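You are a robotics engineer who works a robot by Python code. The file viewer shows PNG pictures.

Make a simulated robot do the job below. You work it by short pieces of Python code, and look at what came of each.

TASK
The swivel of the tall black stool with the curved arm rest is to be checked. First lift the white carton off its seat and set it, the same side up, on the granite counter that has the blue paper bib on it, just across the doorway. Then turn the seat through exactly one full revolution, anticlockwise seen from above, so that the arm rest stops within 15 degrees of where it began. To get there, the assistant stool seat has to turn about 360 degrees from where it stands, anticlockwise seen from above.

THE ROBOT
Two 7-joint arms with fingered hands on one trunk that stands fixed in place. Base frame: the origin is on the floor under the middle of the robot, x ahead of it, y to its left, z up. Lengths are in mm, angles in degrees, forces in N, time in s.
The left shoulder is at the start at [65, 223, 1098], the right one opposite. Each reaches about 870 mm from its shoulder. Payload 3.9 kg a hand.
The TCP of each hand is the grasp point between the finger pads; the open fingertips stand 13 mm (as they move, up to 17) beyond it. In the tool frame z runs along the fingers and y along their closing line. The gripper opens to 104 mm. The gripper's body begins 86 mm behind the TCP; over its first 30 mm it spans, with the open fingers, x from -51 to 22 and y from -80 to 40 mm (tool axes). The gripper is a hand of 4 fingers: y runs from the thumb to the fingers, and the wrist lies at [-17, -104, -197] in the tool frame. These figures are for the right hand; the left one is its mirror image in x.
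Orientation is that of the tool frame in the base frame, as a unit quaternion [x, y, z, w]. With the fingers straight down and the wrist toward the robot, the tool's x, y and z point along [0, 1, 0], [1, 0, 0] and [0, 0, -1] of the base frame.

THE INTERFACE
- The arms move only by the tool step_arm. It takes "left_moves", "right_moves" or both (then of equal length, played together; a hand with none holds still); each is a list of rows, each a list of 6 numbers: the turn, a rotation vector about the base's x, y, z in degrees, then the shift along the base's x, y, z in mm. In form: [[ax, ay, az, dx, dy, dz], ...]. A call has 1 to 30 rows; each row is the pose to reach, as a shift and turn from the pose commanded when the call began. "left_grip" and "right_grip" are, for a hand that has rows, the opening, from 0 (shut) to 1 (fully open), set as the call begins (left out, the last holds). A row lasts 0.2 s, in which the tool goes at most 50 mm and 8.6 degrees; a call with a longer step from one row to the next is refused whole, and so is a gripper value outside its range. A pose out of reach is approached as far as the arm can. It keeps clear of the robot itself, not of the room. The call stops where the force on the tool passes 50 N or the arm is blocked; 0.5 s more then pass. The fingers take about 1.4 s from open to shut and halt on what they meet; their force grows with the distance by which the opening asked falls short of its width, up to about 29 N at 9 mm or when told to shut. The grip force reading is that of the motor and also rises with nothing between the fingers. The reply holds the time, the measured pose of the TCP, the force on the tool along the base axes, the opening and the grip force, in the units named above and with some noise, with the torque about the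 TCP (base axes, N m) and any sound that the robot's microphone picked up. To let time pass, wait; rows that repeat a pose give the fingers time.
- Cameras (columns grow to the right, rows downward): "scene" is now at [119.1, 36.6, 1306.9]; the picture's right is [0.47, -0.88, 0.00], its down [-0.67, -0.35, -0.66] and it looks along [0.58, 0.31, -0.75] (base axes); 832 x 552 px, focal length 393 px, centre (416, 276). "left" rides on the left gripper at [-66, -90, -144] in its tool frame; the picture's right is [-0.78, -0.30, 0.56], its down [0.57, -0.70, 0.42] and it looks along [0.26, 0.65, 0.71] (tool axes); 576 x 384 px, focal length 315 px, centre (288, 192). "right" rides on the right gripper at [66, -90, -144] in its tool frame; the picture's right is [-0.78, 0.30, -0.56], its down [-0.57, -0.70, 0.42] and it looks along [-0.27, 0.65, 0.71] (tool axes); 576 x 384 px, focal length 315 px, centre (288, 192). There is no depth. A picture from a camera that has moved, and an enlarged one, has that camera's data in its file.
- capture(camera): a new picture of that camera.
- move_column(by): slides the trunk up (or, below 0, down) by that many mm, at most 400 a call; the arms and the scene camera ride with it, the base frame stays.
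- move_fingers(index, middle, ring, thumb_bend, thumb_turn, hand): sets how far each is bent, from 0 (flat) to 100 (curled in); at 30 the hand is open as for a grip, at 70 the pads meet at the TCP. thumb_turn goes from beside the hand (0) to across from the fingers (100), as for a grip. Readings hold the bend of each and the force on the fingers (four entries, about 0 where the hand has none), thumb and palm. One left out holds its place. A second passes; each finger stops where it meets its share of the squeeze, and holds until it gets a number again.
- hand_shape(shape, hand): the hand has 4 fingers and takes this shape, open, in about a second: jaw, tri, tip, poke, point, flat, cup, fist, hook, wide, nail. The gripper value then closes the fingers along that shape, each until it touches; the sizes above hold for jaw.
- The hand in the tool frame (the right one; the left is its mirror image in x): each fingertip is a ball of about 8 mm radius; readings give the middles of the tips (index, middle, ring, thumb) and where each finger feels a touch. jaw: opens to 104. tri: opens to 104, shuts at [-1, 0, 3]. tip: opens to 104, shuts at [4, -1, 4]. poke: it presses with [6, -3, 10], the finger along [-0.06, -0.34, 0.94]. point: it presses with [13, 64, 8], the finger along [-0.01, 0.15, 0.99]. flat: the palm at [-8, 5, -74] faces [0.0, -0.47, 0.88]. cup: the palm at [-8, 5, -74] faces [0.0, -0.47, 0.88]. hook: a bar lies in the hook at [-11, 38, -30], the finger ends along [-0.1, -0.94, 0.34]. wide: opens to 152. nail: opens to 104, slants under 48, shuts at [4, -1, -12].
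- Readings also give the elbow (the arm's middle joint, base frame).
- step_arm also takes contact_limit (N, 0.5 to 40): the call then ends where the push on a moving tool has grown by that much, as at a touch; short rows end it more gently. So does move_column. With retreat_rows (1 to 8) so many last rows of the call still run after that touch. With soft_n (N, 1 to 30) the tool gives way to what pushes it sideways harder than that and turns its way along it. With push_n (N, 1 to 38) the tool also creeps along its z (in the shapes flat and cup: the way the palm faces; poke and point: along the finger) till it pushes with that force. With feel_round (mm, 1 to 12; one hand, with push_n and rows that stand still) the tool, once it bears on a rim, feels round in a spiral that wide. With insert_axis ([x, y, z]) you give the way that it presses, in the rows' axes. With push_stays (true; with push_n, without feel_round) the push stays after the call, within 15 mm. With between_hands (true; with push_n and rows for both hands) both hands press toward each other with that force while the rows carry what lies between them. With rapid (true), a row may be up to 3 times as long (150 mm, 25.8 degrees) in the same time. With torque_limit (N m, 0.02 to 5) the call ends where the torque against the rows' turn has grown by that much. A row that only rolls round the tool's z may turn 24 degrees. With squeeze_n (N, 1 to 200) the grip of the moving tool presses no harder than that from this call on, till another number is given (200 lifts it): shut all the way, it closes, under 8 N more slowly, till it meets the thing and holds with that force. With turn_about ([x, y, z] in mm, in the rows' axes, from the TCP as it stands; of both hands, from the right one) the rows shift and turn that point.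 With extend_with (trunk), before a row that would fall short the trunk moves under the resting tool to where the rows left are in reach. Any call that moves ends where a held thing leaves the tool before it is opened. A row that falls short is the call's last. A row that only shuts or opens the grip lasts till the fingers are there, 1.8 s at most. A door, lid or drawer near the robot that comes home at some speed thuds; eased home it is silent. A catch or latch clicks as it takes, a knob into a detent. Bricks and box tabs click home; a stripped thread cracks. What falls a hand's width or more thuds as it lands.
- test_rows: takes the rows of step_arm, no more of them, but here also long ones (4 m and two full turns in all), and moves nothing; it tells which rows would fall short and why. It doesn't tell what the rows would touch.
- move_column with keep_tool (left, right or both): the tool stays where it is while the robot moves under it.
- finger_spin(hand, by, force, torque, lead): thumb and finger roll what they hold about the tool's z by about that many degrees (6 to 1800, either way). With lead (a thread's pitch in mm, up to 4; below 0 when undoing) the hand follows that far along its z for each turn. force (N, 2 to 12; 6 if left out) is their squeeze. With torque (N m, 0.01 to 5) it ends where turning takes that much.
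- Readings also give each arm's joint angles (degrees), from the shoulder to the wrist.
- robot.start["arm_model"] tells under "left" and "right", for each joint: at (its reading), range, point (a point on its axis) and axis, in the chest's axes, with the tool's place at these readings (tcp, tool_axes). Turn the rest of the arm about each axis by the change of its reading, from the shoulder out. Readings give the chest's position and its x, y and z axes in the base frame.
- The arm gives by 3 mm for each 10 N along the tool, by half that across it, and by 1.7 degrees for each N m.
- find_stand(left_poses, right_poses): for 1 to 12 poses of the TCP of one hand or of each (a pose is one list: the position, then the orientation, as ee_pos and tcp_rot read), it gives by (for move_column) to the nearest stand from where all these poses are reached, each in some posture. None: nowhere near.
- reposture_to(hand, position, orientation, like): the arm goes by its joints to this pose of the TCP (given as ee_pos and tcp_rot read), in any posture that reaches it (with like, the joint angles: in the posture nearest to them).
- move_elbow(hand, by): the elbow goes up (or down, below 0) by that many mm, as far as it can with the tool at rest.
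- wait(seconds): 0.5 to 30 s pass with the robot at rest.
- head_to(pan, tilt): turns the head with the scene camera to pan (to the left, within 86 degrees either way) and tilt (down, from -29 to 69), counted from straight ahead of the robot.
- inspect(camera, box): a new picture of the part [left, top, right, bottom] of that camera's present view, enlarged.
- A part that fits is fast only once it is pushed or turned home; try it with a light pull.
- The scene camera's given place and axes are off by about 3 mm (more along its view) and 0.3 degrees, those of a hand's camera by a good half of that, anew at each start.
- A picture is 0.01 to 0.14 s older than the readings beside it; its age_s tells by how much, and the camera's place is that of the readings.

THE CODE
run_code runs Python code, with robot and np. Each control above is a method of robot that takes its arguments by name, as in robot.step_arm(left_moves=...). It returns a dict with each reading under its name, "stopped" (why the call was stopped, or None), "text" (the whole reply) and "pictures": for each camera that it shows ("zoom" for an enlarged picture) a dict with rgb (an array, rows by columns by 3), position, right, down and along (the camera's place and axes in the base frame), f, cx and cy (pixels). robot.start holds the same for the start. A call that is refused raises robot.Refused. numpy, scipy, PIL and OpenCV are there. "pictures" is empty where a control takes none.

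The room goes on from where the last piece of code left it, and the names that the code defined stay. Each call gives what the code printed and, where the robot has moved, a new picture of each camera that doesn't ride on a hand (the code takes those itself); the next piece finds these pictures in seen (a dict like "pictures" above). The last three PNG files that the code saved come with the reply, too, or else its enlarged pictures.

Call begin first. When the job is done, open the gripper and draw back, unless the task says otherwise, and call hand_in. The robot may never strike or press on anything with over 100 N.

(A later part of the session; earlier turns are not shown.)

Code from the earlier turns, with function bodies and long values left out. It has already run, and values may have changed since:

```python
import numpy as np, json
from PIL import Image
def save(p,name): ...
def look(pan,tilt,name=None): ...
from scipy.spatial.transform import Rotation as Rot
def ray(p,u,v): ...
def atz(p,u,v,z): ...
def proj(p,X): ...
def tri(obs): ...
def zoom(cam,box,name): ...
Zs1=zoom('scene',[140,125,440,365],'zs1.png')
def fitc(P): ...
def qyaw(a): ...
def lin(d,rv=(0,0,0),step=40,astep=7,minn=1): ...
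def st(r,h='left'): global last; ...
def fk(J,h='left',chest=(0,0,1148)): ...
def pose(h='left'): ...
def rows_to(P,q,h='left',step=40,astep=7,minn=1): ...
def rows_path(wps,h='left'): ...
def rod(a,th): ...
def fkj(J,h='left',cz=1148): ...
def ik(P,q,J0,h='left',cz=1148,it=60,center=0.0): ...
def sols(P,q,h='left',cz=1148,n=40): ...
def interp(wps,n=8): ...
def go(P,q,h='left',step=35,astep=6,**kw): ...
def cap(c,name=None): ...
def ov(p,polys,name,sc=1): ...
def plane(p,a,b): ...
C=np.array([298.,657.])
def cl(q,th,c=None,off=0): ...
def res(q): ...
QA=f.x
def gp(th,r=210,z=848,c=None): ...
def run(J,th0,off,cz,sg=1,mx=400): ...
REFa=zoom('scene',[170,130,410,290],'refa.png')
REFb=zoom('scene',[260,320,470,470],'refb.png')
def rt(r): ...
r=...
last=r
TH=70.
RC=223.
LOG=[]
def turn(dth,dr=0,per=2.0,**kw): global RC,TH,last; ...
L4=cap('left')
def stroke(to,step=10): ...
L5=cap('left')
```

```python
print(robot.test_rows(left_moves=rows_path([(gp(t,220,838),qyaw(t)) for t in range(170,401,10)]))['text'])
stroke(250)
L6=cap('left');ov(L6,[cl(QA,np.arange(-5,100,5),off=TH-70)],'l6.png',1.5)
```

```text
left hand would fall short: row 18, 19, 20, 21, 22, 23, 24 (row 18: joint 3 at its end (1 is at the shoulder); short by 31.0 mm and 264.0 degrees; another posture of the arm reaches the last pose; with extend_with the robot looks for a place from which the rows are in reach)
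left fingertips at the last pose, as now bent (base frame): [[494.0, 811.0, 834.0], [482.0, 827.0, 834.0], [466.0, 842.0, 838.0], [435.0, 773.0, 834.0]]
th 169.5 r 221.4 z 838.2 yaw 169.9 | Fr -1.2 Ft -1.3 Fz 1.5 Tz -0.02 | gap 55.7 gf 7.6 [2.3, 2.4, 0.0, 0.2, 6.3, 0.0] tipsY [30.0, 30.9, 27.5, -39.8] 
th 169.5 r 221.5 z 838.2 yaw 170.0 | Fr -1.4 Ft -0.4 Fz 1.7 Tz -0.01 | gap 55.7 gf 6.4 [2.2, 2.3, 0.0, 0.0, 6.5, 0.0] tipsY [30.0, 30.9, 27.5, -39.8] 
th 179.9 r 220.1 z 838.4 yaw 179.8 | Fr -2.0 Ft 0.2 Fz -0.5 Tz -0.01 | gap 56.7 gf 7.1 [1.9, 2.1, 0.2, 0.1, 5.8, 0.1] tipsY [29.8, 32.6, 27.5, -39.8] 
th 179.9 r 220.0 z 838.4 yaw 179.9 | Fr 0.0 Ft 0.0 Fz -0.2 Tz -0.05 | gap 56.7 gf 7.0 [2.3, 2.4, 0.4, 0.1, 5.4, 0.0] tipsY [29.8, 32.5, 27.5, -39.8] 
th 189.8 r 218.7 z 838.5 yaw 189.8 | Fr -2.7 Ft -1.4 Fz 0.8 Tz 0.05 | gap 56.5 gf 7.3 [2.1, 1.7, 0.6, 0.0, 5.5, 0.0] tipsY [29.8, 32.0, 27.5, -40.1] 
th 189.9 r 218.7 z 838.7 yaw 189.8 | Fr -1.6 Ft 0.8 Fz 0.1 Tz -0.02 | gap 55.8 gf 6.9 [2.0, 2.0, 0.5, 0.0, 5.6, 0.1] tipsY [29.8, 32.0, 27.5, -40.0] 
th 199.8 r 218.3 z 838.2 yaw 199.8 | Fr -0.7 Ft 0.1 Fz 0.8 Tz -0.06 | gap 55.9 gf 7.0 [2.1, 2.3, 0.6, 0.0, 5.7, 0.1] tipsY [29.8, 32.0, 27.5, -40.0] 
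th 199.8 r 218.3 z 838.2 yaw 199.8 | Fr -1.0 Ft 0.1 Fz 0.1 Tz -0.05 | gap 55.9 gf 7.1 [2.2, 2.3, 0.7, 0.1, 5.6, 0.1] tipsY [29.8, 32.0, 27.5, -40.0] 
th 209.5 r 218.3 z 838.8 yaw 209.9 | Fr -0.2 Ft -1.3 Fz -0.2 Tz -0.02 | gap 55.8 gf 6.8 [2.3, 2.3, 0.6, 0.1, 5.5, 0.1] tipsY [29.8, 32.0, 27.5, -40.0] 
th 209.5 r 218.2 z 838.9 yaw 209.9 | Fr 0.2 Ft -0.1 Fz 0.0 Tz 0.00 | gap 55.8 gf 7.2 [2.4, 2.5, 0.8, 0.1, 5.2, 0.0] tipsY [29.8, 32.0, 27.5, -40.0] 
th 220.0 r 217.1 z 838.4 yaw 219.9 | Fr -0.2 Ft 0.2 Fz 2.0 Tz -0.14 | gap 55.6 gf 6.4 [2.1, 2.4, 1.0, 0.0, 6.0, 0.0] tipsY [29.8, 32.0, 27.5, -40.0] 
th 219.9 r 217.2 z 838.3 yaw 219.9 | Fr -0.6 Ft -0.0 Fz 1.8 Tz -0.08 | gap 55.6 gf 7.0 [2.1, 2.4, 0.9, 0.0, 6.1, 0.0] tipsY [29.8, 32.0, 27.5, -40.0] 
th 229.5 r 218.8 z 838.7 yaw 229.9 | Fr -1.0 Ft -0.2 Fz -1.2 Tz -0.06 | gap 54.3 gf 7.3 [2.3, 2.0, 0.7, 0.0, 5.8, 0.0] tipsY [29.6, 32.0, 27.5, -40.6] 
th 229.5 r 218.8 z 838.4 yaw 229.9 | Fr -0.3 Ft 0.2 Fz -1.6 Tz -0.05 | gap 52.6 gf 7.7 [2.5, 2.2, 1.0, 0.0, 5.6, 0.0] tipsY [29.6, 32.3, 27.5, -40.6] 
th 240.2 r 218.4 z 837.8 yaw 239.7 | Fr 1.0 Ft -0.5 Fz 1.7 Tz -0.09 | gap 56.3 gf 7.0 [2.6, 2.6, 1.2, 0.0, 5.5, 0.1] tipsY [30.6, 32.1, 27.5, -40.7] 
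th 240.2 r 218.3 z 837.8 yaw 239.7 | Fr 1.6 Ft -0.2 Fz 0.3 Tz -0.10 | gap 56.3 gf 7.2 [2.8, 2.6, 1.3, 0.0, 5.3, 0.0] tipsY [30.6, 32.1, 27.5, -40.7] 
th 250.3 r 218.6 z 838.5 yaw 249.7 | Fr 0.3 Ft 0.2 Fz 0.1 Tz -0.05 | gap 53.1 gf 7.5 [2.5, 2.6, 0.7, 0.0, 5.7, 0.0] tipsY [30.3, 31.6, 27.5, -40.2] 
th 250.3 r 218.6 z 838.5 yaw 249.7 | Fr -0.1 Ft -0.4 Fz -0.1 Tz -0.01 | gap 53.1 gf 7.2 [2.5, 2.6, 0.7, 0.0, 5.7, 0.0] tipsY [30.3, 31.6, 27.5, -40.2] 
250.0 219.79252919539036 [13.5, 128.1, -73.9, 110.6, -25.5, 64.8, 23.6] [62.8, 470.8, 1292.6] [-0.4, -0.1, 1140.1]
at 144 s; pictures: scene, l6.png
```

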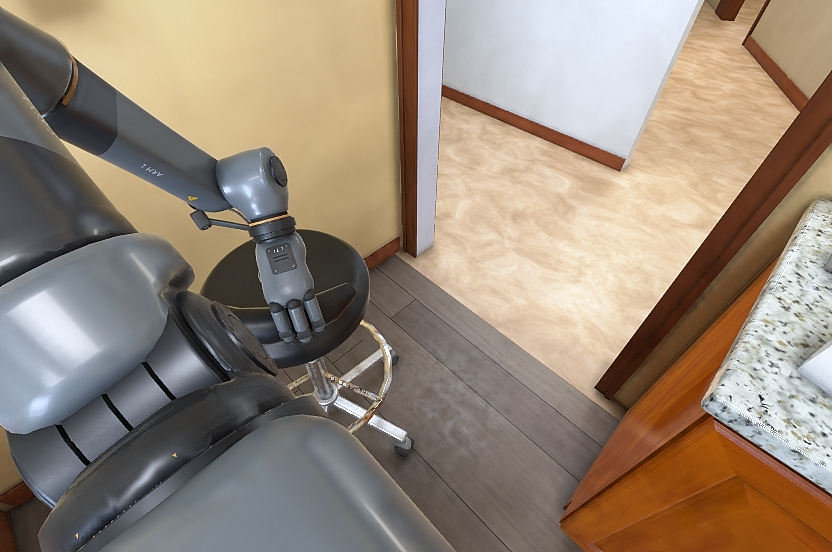

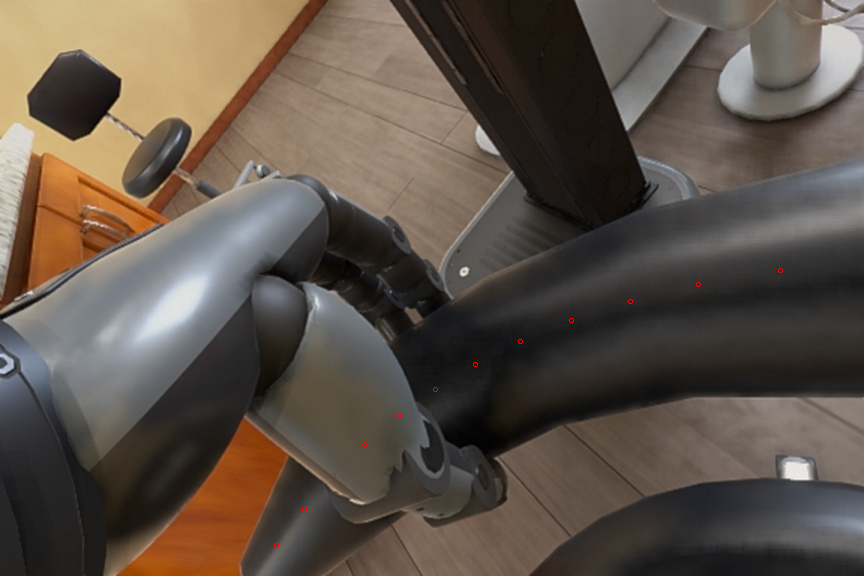

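```python
r=robot.step_arm(left_moves=[[0]*6],left_grip=1);st(r)
r=robot.step_arm(left_moves=lin([0,0,85],step=15));st(r)
rows=rows_path([(gp(t,213,923),qyaw(t)) for t in range(245,214,-5)])
r=robot.step_arm(left_moves=rows);st(r)
L7=cap('left');ov(L7,[cl(QA,np.arange(-5,100,5),off=180)],'l7.png',1.5)
```

```text
t 149.0 stop None | pos [224.4 451.2 838.5] rot [0.984, -0.176, 0.0, 0.001] F [0.9 0.3 0.2] T [0.01, 0.0, -0.02] gap 96.4 gf 0.0
   J [ 13.5 128.1 -73.9 110.6 -25.6  64.8  23.7] elb [  62.8  470.8 1292.6] chest [  -0.3   -0.1 1140.1] ff [0.0, 0.0, 0.0, 0.0, 0.1, 0.0]
    ["left joints allow a turn about the tool's z of: [160.0, -90.0]"]
t 150.7 stop None | pos [222.9 450.  923.9] rot [0.984, -0.176, 0.0, 0.001] F [ 0.7 -0.8 -0.5] T [-0.01, -0.03, -0.01] gap 96.4 gf 0.1
   J [ 17.3 141.7 -72.8 115.  -21.6  74.5  22.9] elb [  44.3  424.5 1346.5] chest [  -0.5   -0.4 1140.1] ff [0.0, 0.0, 0.0, 0.1, 0.1, 0.1]
    ["left joints allow a turn about the tool's z of: [140.0, -30.0]"]
t 152.7 stop None | pos [122.8 536.8 923. ] rot [0.889, -0.459, 0.001, 0.0] F [0.4 0.  0. ] T [-0.03, 0.02, -0.02] gap 96.4 gf 0.0
   J [ 16.3 145.2 -80.9 109.1 -41.7  79.3 -12.9] elb [  37.7  412.1 1357.3] chest [  -0.4   -0.1 1140.1] ff [0.0, 0.1, 0.0, 0.1, 0.0, 0.0]
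    ["left joints allow a turn about the tool's z of: [40.0, -60.0]"]
at 153 s; pictures: scene, l7.png
```

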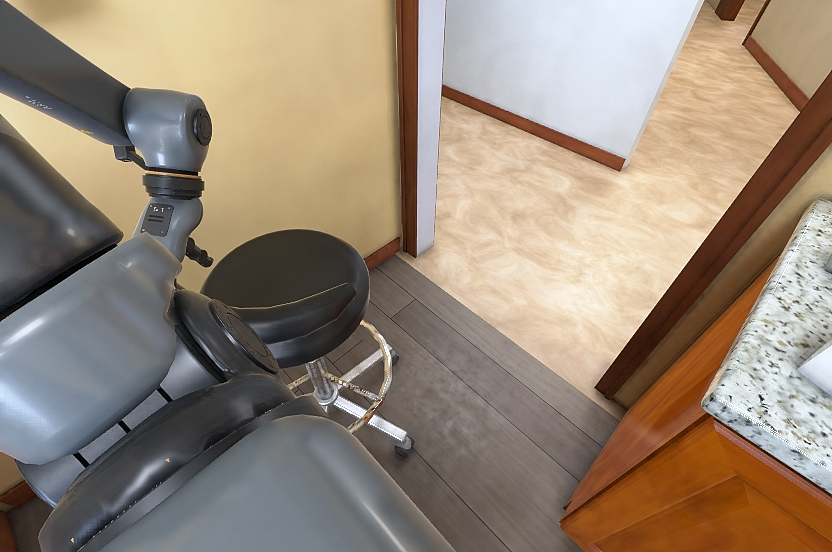

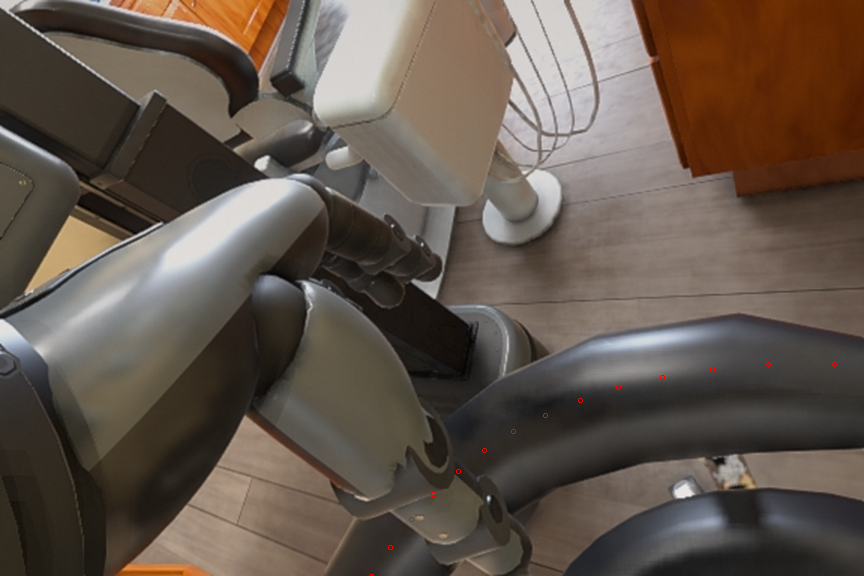

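```python
r=go(gp(215,213,847),qyaw(215),step=12,contact_limit=4,left_grip=1)
if r['stopped'] is None:
    r=robot.step_arm(left_moves=[[0]*6],left_grip=0,squeeze_n=7)
    r=robot.wait(seconds=1);RC=213.;TH=215.
    for i in range(6):
        Fr,Ft,er,et=rt(r)
        if abs(Fr)<1.8 and r['left_finger forces'][4]>2: break
        d=float(np.clip(Fr/2.5,-2,2));RC+=d
        robot.step_arm(left_moves=[[0,0,0,*(er*d)]])
        r=robot.wait(seconds=0.8)
    last=r;Fr,Ft,_,_=rt(r);LOG.append((TH,RC,Fr,Ft,*r['left_ee_pos']))
    L8=cap('left');ov(L8,[cl(QA,np.arange(-5,100,5),off=180)],'l8.png',1.5)
    p0=gp(TH,RC,0)
    print(robot.test_rows(left_moves=[[0,0,d,*(gp(TH+d,RC,0)-p0)] for d in range(10,181,10)])['text'])
```

```text
t 158.3 stop None | pos [123.3 535.2 847.5] rot [0.887, -0.463, -0.001, -0.001] F [0.6 0.  0.5] T [0.01, -0.05, 0.01] gap 96.4 gf 0.0
   J [ 13.2 133.6 -81.5 106.7 -44.5  70.5  -8.7] elb [  54.4  453.3 1321. ] chest [  -0.4   -0.1 1140.1] ff [0.0, 0.0, 0.0, 0.0, 0.1, 0.0]
    ["left joints allow a turn about the tool's z of: [100.0, -150.0]"]
th 215.3 r 212.6 z 846.1 yaw 214.8 | Fr -2.6 Ft 0.3 Fz -0.6 Tz -0.02 | gap 64.9 gf 6.5 [0.0, 3.4, 0.0, 0.0, 5.9, 0.1] tipsY [48.2, 29.9, 34.8, -40.4] 
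th 215.6 r 211.7 z 845.0 yaw 214.8 | Fr -1.1 Ft 0.0 Fz 0.9 Tz -0.04 | gap 64.7 gf 7.3 [0.0, 4.1, 0.2, 0.0, 5.2, 0.0] tipsY [48.2, 29.9, 34.8, -40.4] 
th 215.6 r 211.7 z 845.0 yaw 214.8 | Fr -1.1 Ft 0.0 Fz 0.9 Tz -0.04 | gap 64.7 gf 7.3 [0.0, 4.1, 0.2, 0.0, 5.2, 0.0] tipsY [48.2, 29.9, 34.8, -40.4] 
every row is in reach
left fingertips at the last pose, as now bent (base frame): [[518.0, 796.0, 841.0], [491.0, 804.0, 843.0], [482.0, 825.0, 845.0], [439.0, 755.0, 843.0]]
at 163 s; pictures: scene, l8.png
```

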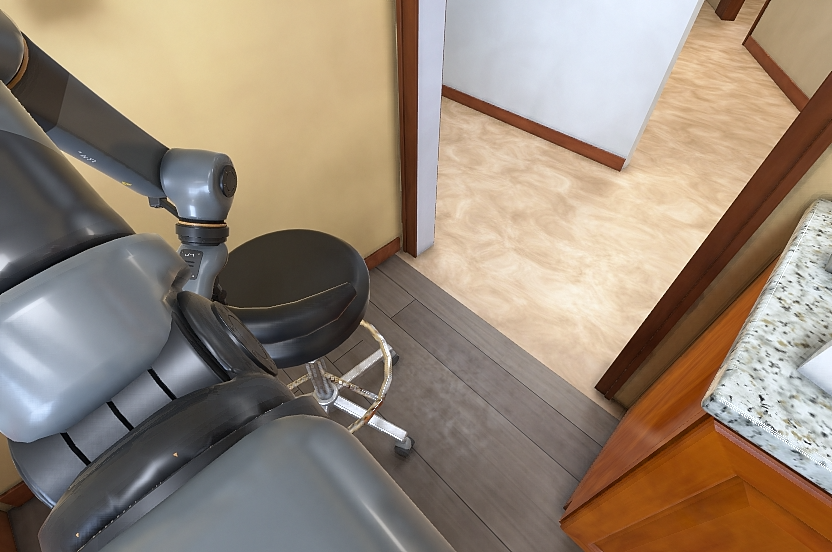

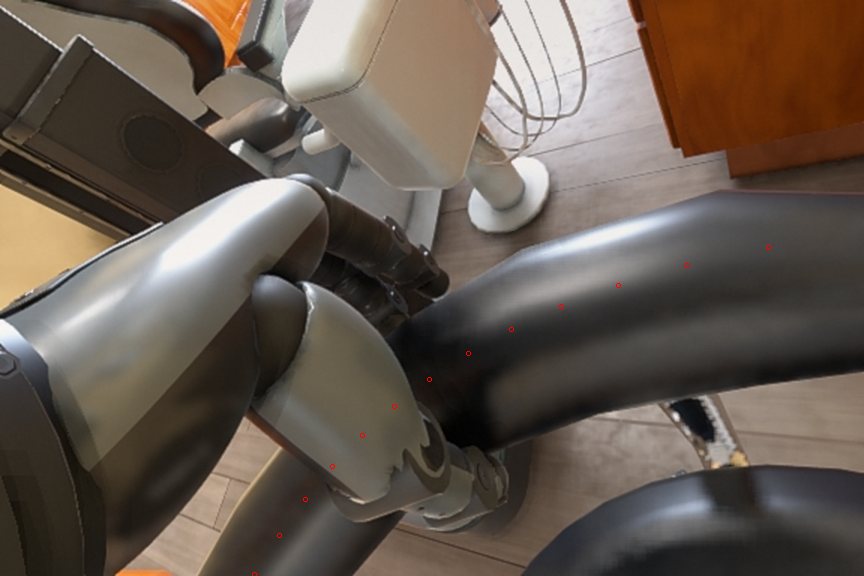

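```python
stroke(305)
L9=cap('left');ov(L9,[cl(QA,np.arange(-5,100,5),off=TH-35)],'l9.png',1.5)
```

```text
th 225.4 r 211.2 z 846.9 yaw 224.8 | Fr -0.1 Ft -0.6 Fz -2.3 Tz 0.02 | gap 64.7 gf 7.0 [0.0, 4.7, 0.0, 0.1, 4.7, 0.0] tipsY [48.2, 32.4, 34.8, -38.6] 
th 225.4 r 211.2 z 846.9 yaw 224.8 | Fr -0.6 Ft 0.2 Fz -1.4 Tz -0.01 | gap 64.7 gf 7.1 [0.1, 4.6, 0.1, 0.0, 4.8, 0.0] tipsY [48.2, 32.4, 34.8, -38.6] 
th 235.2 r 212.4 z 844.5 yaw 234.7 | Fr -1.8 Ft -0.6 Fz -0.3 Tz -0.02 | gap 64.6 gf 7.7 [0.0, 3.8, 0.0, 0.0, 5.8, 0.0] tipsY [48.2, 30.7, 34.8, -40.6] 
th 235.1 r 212.4 z 844.5 yaw 234.7 | Fr -1.5 Ft -1.9 Fz 0.0 Tz -0.10 | gap 64.4 gf 6.7 [0.0, 3.9, 0.0, 0.0, 6.0, 0.0] tipsY [46.9, 30.7, 34.8, -40.6] 
th 244.9 r 210.1 z 846.8 yaw 244.6 | Fr 0.4 Ft 0.1 Fz -1.2 Tz -0.08 | gap 64.3 gf 6.7 [0.0, 5.2, 0.0, 0.0, 4.7, 0.0] tipsY [46.9, 31.2, 34.8, -39.2] 
th 244.9 r 210.1 z 846.9 yaw 244.8 | Fr -0.0 Ft -0.1 Fz -1.1 Tz -0.10 | gap 64.3 gf 7.0 [0.0, 5.2, 0.0, 0.0, 4.7, 0.1] tipsY [46.9, 31.2, 34.8, -39.2] 
th 255.3 r 212.3 z 846.4 yaw 254.7 | Fr -2.6 Ft -0.3 Fz 0.2 Tz -0.08 | gap 64.4 gf 7.8 [0.1, 3.7, 0.0, 0.0, 6.2, 0.0] tipsY [46.9, 29.8, 34.8, -40.5] 
th 255.3 r 212.5 z 846.4 yaw 254.7 | Fr -2.7 Ft 0.2 Fz 0.8 Tz -0.04 | gap 64.4 gf 6.9 [0.0, 3.8, 0.0, 0.0, 6.2, 0.0] tipsY [46.9, 29.8, 34.8, -40.5] 
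th 265.1 r 210.9 z 846.2 yaw 264.6 | Fr 1.6 Ft -0.7 Fz -0.1 Tz -0.08 | gap 64.4 gf 7.1 [0.1, 5.4, 0.0, 0.1, 4.3, 0.0] tipsY [46.9, 31.1, 34.8, -39.1] 
th 265.2 r 210.6 z 846.2 yaw 264.7 | Fr 1.8 Ft -0.7 Fz 0.1 Tz -0.07 | gap 64.4 gf 7.6 [0.0, 5.6, 0.1, 0.1, 4.2, 0.0] tipsY [46.9, 31.1, 34.8, -39.1] 
th 275.4 r 211.0 z 846.7 yaw 274.7 | Fr 1.6 Ft -0.5 Fz -1.6 Tz -0.11 | gap 64.6 gf 7.5 [0.1, 5.8, 0.1, 0.0, 5.1, 0.0] tipsY [46.9, 30.5, 34.8, -39.1] 
th 275.4 r 211.0 z 846.7 yaw 274.7 | Fr 1.4 Ft 0.2 Fz -1.0 Tz -0.11 | gap 64.6 gf 7.3 [0.1, 5.8, 0.1, 0.1, 5.0, 0.0] tipsY [46.9, 30.5, 34.8, -39.1] 
th 285.4 r 212.1 z 845.5 yaw 284.7 | Fr -0.1 Ft -0.9 Fz 0.3 Tz -0.10 | gap 64.7 gf 6.5 [0.0, 5.3, 0.0, 0.1, 5.6, 0.0] tipsY [46.9, 30.5, 34.8, -39.1] 
th 285.4 r 212.1 z 845.5 yaw 284.7 | Fr 1.2 Ft -0.2 Fz 0.5 Tz -0.08 | gap 64.7 gf 7.0 [0.1, 5.5, 0.0, 0.1, 5.1, 0.0] tipsY [46.9, 30.5, 34.8, -39.1] 
th 295.1 r 213.5 z 846.2 yaw 294.8 | Fr 2.2 Ft 2.2 Fz 0.0 Tz -0.07 | gap 64.7 gf 6.5 [0.0, 6.2, 0.0, 0.0, 4.4, 0.1] tipsY [46.9, 30.5, 34.8, -38.7] 
th 295.0 r 213.5 z 846.1 yaw 294.8 | Fr 1.9 Ft 2.2 Fz -0.3 Tz -0.06 | gap 64.7 gf 6.8 [0.0, 6.2, 0.0, 0.0, 4.5, 0.1] tipsY [46.9, 30.5, 34.8, -38.7] 
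th 304.9 r 212.6 z 845.3 yaw 304.9 | Fr -0.3 Ft 0.2 Fz -0.2 Tz -0.10 | gap 64.8 gf 7.6 [0.0, 5.3, 0.0, 0.1, 5.4, 0.1] tipsY [46.9, 30.5, 34.8, -40.0] 
th 304.9 r 212.5 z 845.2 yaw 304.9 | Fr 0.1 Ft 1.3 Fz -0.4 Tz -0.13 | gap 64.8 gf 6.8 [0.1, 5.3, 0.0, 0.0, 5.3, 0.0] tipsY [46.9, 30.5, 34.8, -40.0] 
305.0 212.0602629541401 [18.3, 111.5, -63.3, 92.9, -13.1, 48.0, 72.0] [89.3, 498.6, 1227.0] [-0.3, -0.1, 1140.1]
at 181 s; pictures: scene, l9.png
```

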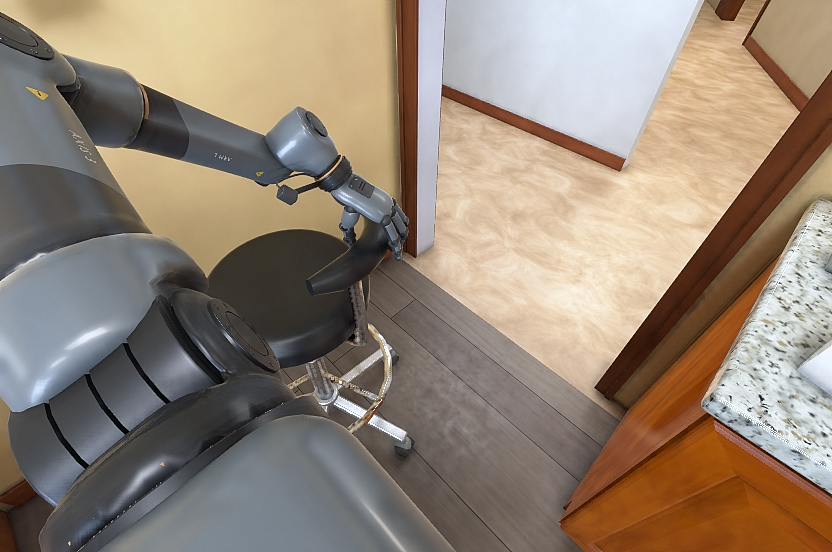

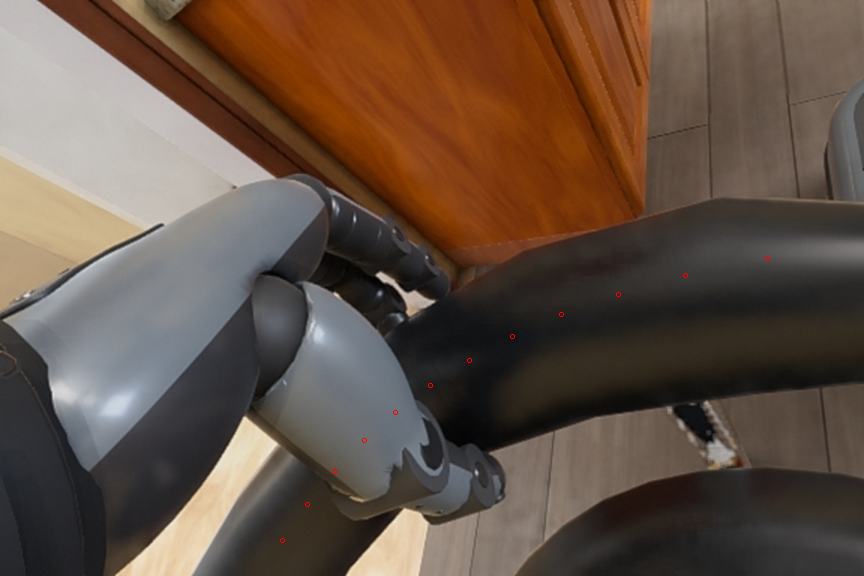

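```python
stroke(395)
Za=zoom('scene',[170,130,410,290],'za.png')
Image.blend(Image.fromarray(REFa['rgb']),Image.fromarray(Za['rgb']),0.5).save('blend.png')
```

```text
th 315.0 r 213.3 z 845.2 yaw 314.7 | Fr 1.1 Ft -0.1 Fz -0.2 Tz -0.08 | gap 64.8 gf 7.7 [0.0, 5.8, 0.0, 0.0, 4.6, 0.0] tipsY [46.9, 30.5, 34.8, -40.0] 
th 315.0 r 213.3 z 845.2 yaw 314.7 | Fr 1.4 Ft -0.3 Fz -0.5 Tz -0.09 | gap 64.8 gf 7.0 [0.0, 5.9, 0.0, 0.0, 4.4, 0.1] tipsY [46.9, 30.5, 34.8, -40.0] 
th 324.9 r 213.0 z 845.4 yaw 324.7 | Fr 1.7 Ft -1.2 Fz -0.4 Tz -0.14 | gap 63.9 gf 7.3 [0.0, 6.0, 0.0, 0.0, 4.1, 0.1] tipsY [46.9, 32.1, 34.8, -37.8] 
th 324.9 r 213.0 z 845.3 yaw 324.6 | Fr 2.2 Ft -0.2 Fz 0.5 Tz -0.11 | gap 64.3 gf 7.1 [0.0, 6.1, 0.0, 0.0, 4.2, 0.0] tipsY [46.9, 32.1, 34.8, -37.8] 
th 334.5 r 215.1 z 846.8 yaw 334.9 | Fr 0.2 Ft 1.1 Fz 1.1 Tz -0.14 | gap 64.0 gf 7.5 [0.1, 5.2, 0.0, 0.0, 4.6, 0.1] tipsY [46.9, 30.9, 34.8, -37.8] 
th 334.5 r 215.0 z 846.8 yaw 334.8 | Fr 2.7 Ft -0.9 Fz 0.3 Tz -0.13 | gap 63.9 gf 6.7 [0.0, 5.8, 0.0, 0.0, 4.2, 0.0] tipsY [46.9, 30.9, 34.8, -37.8] 
th 344.9 r 215.6 z 846.6 yaw 344.9 | Fr 1.0 Ft -0.9 Fz 0.4 Tz -0.10 | gap 64.9 gf 7.1 [0.0, 5.3, 0.0, 0.0, 4.7, 0.0] tipsY [46.9, 30.9, 34.8, -39.0] 
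th 344.9 r 215.6 z 846.6 yaw 344.9 | Fr 1.1 Ft -0.2 Fz 0.9 Tz -0.05 | gap 64.9 gf 6.7 [0.0, 5.5, 0.0, 0.1, 4.7, 0.0] tipsY [46.9, 30.9, 34.8, -39.0] 
th 354.8 r 216.9 z 846.0 yaw 355.1 | Fr -1.1 Ft 0.8 Fz -0.4 Tz -0.02 | gap 65.2 gf 7.2 [0.1, 4.4, 0.0, 0.1, 5.6, 0.0] tipsY [46.9, 30.1, 34.8, -38.8] 
th 354.8 r 217.0 z 846.1 yaw 355.1 | Fr -1.1 Ft 1.0 Fz 0.0 Tz -0.05 | gap 65.9 gf 6.7 [0.0, 4.4, 0.0, 0.0, 5.4, 0.0] tipsY [46.9, 30.1, 34.8, -38.8] 
th 4.3 r 216.8 z 846.5 yaw 4.9 | Fr 1.7 Ft -0.6 Fz 0.3 Tz -0.08 | gap 65.3 gf 6.9 [0.0, 6.2, 0.0, 0.0, 4.5, 0.1] tipsY [46.9, 31.3, 34.8, -38.1] 
th 4.3 r 216.6 z 846.5 yaw 4.8 | Fr 2.0 Ft -0.8 Fz 0.6 Tz -0.08 | gap 65.2 gf 7.1 [0.0, 6.3, 0.1, 0.0, 4.2, 0.0] tipsY [46.9, 31.3, 34.8, -38.1] 
th 14.1 r 216.1 z 846.3 yaw 14.8 | Fr 1.1 Ft -0.8 Fz 0.3 Tz -0.06 | gap 65.2 gf 7.5 [0.0, 5.8, 0.0, 0.0, 4.7, 0.1] tipsY [46.9, 31.9, 34.8, -38.0] 
th 14.1 r 216.2 z 846.2 yaw 14.8 | Fr 0.9 Ft -1.0 Fz 0.0 Tz -0.06 | gap 65.2 gf 7.1 [0.0, 5.4, 0.1, 0.0, 4.8, 0.1] tipsY [46.9, 31.9, 34.8, -38.0] 
th 24.8 r 217.4 z 846.7 yaw 24.8 | Fr 2.1 Ft -1.0 Fz -0.1 Tz -0.01 | gap 65.2 gf 6.9 [0.1, 6.5, 0.1, 0.0, 4.3, 0.0] tipsY [46.9, 31.9, 34.8, -38.0] 
th 24.8 r 217.3 z 846.7 yaw 24.8 | Fr 2.3 Ft -0.4 Fz -0.3 Tz -0.04 | gap 65.2 gf 7.0 [0.0, 6.4, 0.1, 0.0, 4.2, 0.0] tipsY [46.9, 31.9, 34.8, -38.0] 
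th 34.5 r 217.0 z 846.0 yaw 34.7 | Fr 1.7 Ft -0.6 Fz 0.7 Tz -0.06 | gap 65.6 gf 6.6 [0.1, 6.3, 0.0, 0.1, 4.0, 0.0] tipsY [46.9, 31.9, 34.8, -38.0] 
th 34.5 r 217.0 z 845.8 yaw 34.7 | Fr 3.3 Ft 0.5 Fz 1.7 Tz -0.06 | gap 65.7 gf 7.0 [0.0, 6.2, 0.0, 0.1, 3.7, 0.0] tipsY [46.9, 32.4, 34.8, -38.0] 
395.0 216.69694537085596 [34.6, 92.6, -78.1, 42.5, -32.0, 31.0, 151.7] [143.6, 505.5, 1146.0] [-0.2, -0.1, 1140.1]
za.png (552, 832, 3) {'position': [106.0, 55.8, 1350.7], 'right': [0.707, -0.707, -0.0], 'down': [-0.525, -0.525, -0.67], 'along': [0.474, 0.474, -0.743], 'f': 1354.9, 'cx': 850.7, 'cy': 503.7, 'age_s': 0.03}
at 198 s; pictures: scene, za.png, blend.png
```

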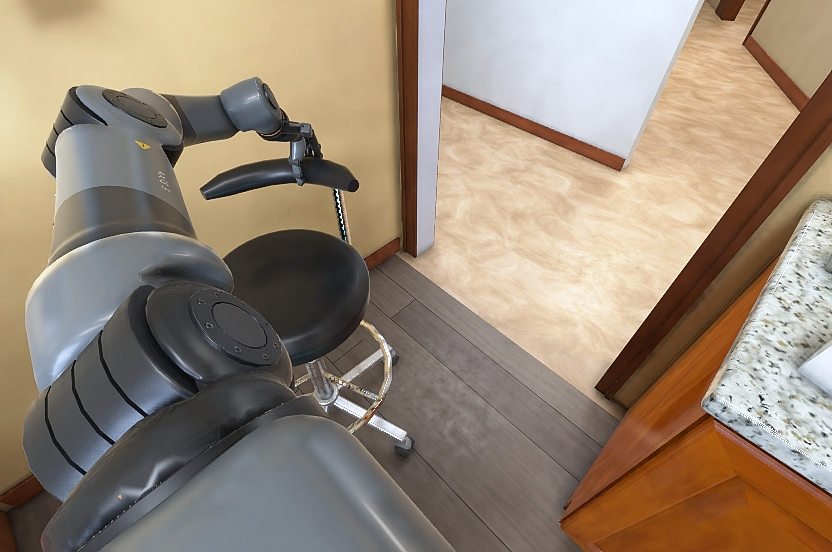

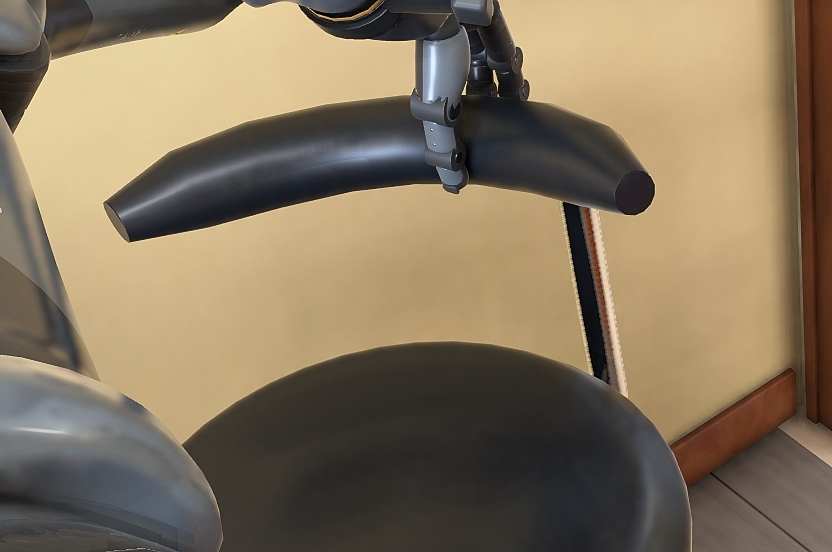

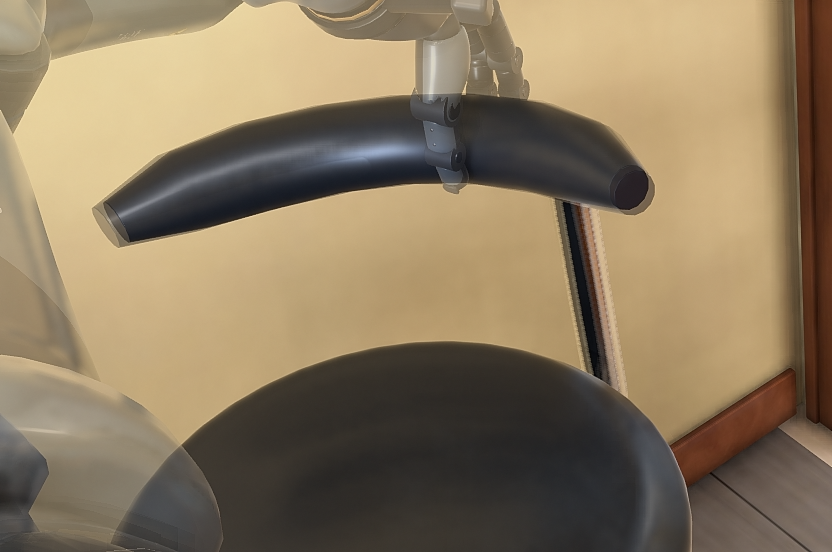

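```python
def ang(p,u,v,z):
    X=atz(p,u,v,z);return np.degrees(np.arctan2(X[1]-C[1],X[0]-C[0]))
dR=ang(Za,635,193,873)-ang(REFa,629,187,873);dL=ang(Za,117,222,838)-ang(REFa,106,227,838)
print(dR,dL)
turn(float(np.clip(-(dR+dL)/2,0.5,4)),1.0,per=1.0)
r=robot.step_arm(left_moves=[[0]*6],left_grip=1);st(r)
r=robot.wait(seconds=0.6);rt(r)
r=robot.step_arm(left_moves=lin([0,0,110],step=14));st(r)
go([420,620,1060],qyaw(37),step=30)
robot.wait(seconds=2)
Za=zoom('scene',[170,130,410,290],'za.png')
```

```text
-2.059290939735524 -1.8752795708858372
th 36.6 r 217.7 z 844.9 yaw 36.7 | Fr -1.9 Ft -0.6 Fz -0.5 Tz 0.04 | gap 66.9 gf 6.9 [0.0, 4.4, 0.0, 0.1, 5.7, 0.0] tipsY [46.9, 31.8, 34.8, -38.3] 
th 36.7 r 217.8 z 844.9 yaw 36.7 | Fr -0.8 Ft -1.5 Fz 0.6 Tz 0.07 | gap 66.9 gf 6.3 [0.0, 4.4, 0.0, 0.0, 5.6, 0.0] tipsY [46.9, 31.8, 34.8, -38.3] 
t 201.7 stop None | pos [473.9 787.6 847. ] rot [0.449, 0.894, -0.001, 0.002] F [0.3 0.3 0.6] T [-0.01, 0.01, -0.05] gap 103.0 gf 0.0
   J [ 35.   92.  -78.7  40.6 -32.2  31.6 153.1] elb [ 144.8  504.6 1143.3] chest [  -0.3   -0.1 1140.1] ff [0.0, 0.1, 0.1, 0.0, 0.1, 0.1]
    ["left joints allow a turn about the tool's z of: [20.0, -10.0]"]
th 36.6 r 219.0 z 846.9 yaw 36.7 | Fr -0.1 Ft -0.3 Fz 1.1 Tz -0.03 | gap 102.9 gf 0.1 [0.0, 0.1, 0.0, 0.1, 0.0, 0.0] tipsY [59.0, 58.2, 60.2, -60.0] 
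t 204.8 stop None | pos [471.1 788.3 958. ] rot [0.447, 0.894, 0.0, 0.002] F [-0.6 -0.5 -0.4] T [-0.01, 0.0, 0.0] gap 102.9 gf 0.1
   J [ 45.7 101.8 -77.9  44.2 -44.8  42.2 161.5] elb [ 132.1  503.5 1194.6] chest [  -0.4   -0.2 1140.1] ff [0.1, 0.0, 0.1, 0.1, 0.0, 0.1]
    ["left joints allow a turn about the tool's z of: [30.0, 0.0]"]
t 208.9 stop None | pos [ 419.6  618.  1058.7] rot [0.445, 0.896, -0.001, 0.0] F [ 0.2  0.3 -0.8] T [0.03, 0.0, 0.02] gap 102.9 gf 0.0
   J [  16.2   48.1   57.6   98.7 -154.7  111.   173.1] elb [157.2 450.6 978.4] chest [   0.6   -0.3 1138.9] ff [0.1, 0.0, 0.0, 0.1, 0.0, 0.1]
    ["left joints allow a turn about the tool's z of: [100.0, 0.0]"]
za.png (552, 832, 3) {'position': [105.8, 55.8, 1350.1], 'right': [0.707, -0.707, 0.0], 'down': [-0.525, -0.525, -0.67], 'along': [0.474, 0.474, -0.742], 'f': 1354.9, 'cx': 850.7, 'cy': 503.7, 'age_s': 0.022}
at 211 s; pictures: scene, za.png
```

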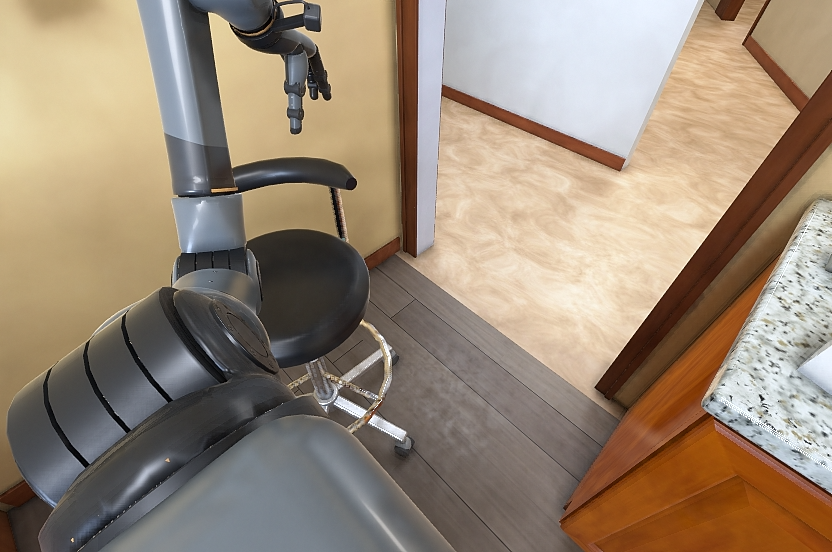

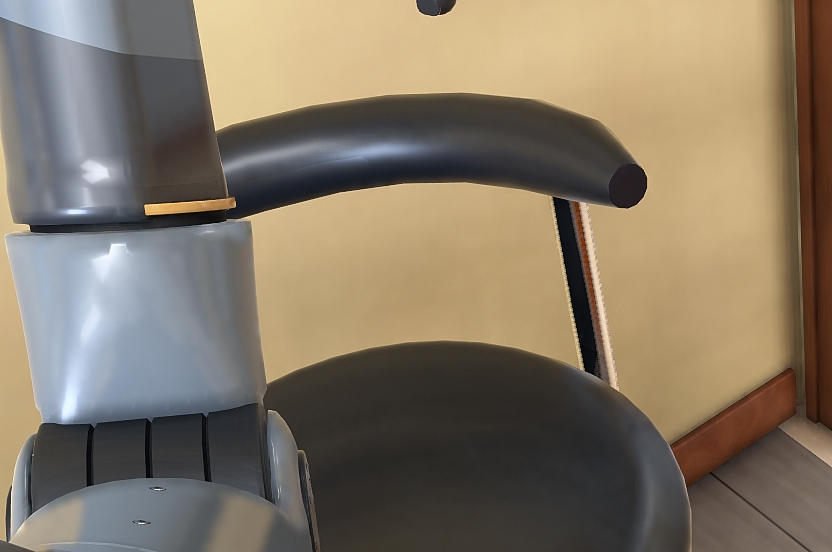

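```python
print('arm rest end now',ang(Za,628,186,873),'at start',ang(Zs1,552,94,873),ang(REFa,629,187,873))
Zb=zoom('scene',[260,320,470,470],'zb.png')
Image.blend(Image.fromarray(REFb['rgb']),Image.fromarray(Zb['rgb']),0.5).save('blendb.png')
Fin=look(10,45)
r=robot.wait(seconds=1);st(r);st(r,'right')
```

```text
arm rest end now -5.803463362552315 at start -6.079346840147251 -6.006476453001822
zb.png (552, 832, 3) {'position': [105.8, 55.8, 1350.1], 'right': [0.707, -0.707, 0.0], 'down': [-0.525, -0.525, -0.67], 'along': [0.474, 0.474, -0.742], 'f': 1445.2, 'cx': 603.7, 'cy': -161.9, 'age_s': 0.022}
None {'position': [130.2, 14.3, 1354.3], 'right': [0.174, -0.985, 0.0], 'down': [-0.695, -0.123, -0.708], 'along': [0.697, 0.124, -0.706], 'f': 392.7, 'cx': 416.0, 'cy': 276.0, 'age_s': 0.028}
t 213.4 stop None | pos [ 421.2  618.7 1058.5] rot [0.446, 0.895, -0.003, -0.001] F [ 0.  -0.6 -0.2] T [-0.02, 0.04, -0.02] gap 102.9 gf 0.0
   J [  16.2   48.2   57.6   98.6 -154.7  111.1  173.1] elb [155.7 452.  977.4] chest [   0.6   -0.7 1138.9] ff [0.1, 0.0, 0.1, 0.0, 0.0, 0.0]
t 213.4 stop None | pos [ 318.6 -484.6 1154.7] rot [0.932, 0.363, 0.001, 0.001] F [0.  0.6 0.6] T [0.0, -0.02, -0.02] gap 103.7 gf 0.0
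   J [ 126.   145.9  -87.2  122.5 -100.8  102.2 -140. ] elb [ -42.9 -475.  1153.5] chest [   0.6   -0.7 1138.9] ff [0.0, 0.0, 0.1, 0.0, 0.1, 0.1]
at 213 s; pictures: scene, zb.png, blendb.png
```

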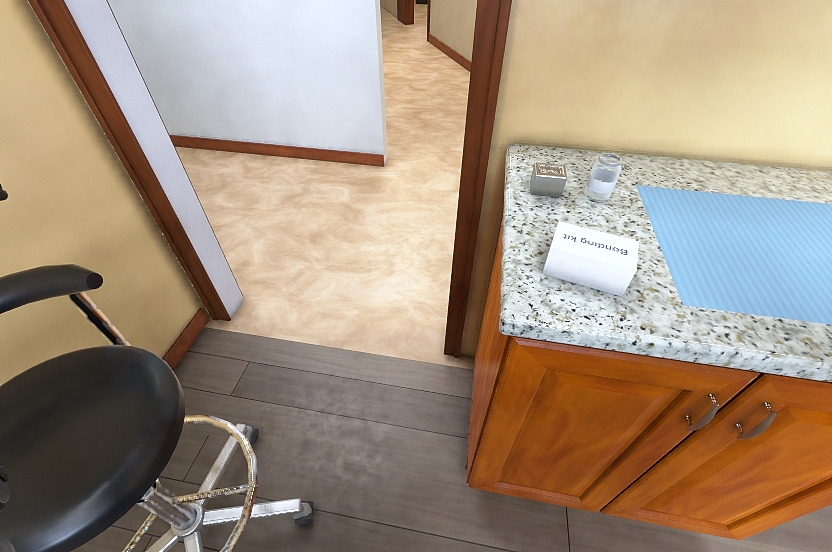

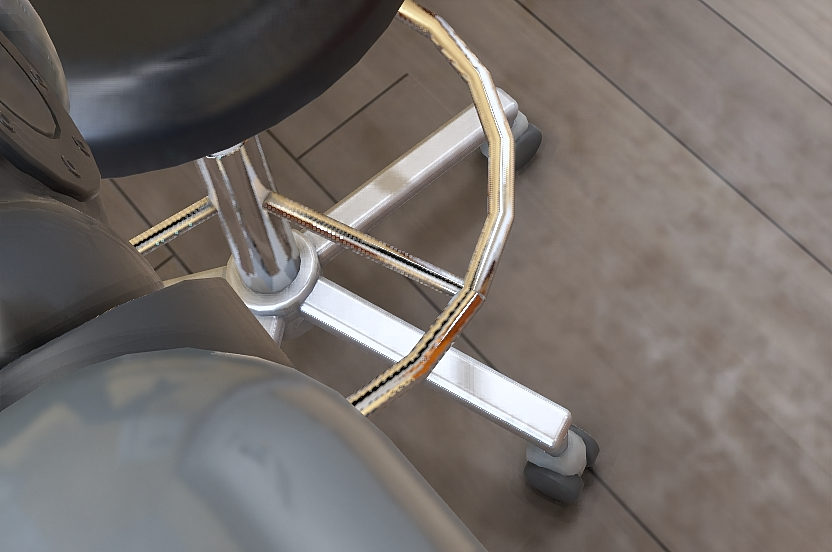

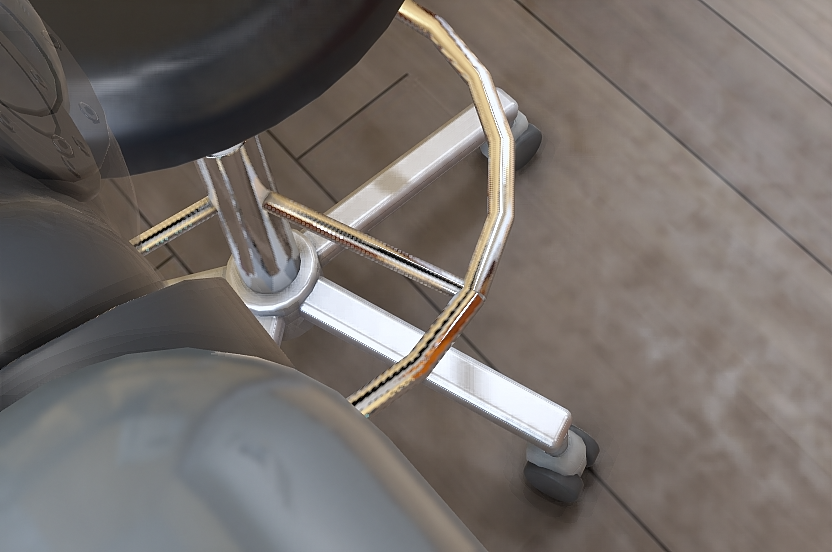

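Request:
hand_in()

```text
Handed in.
```

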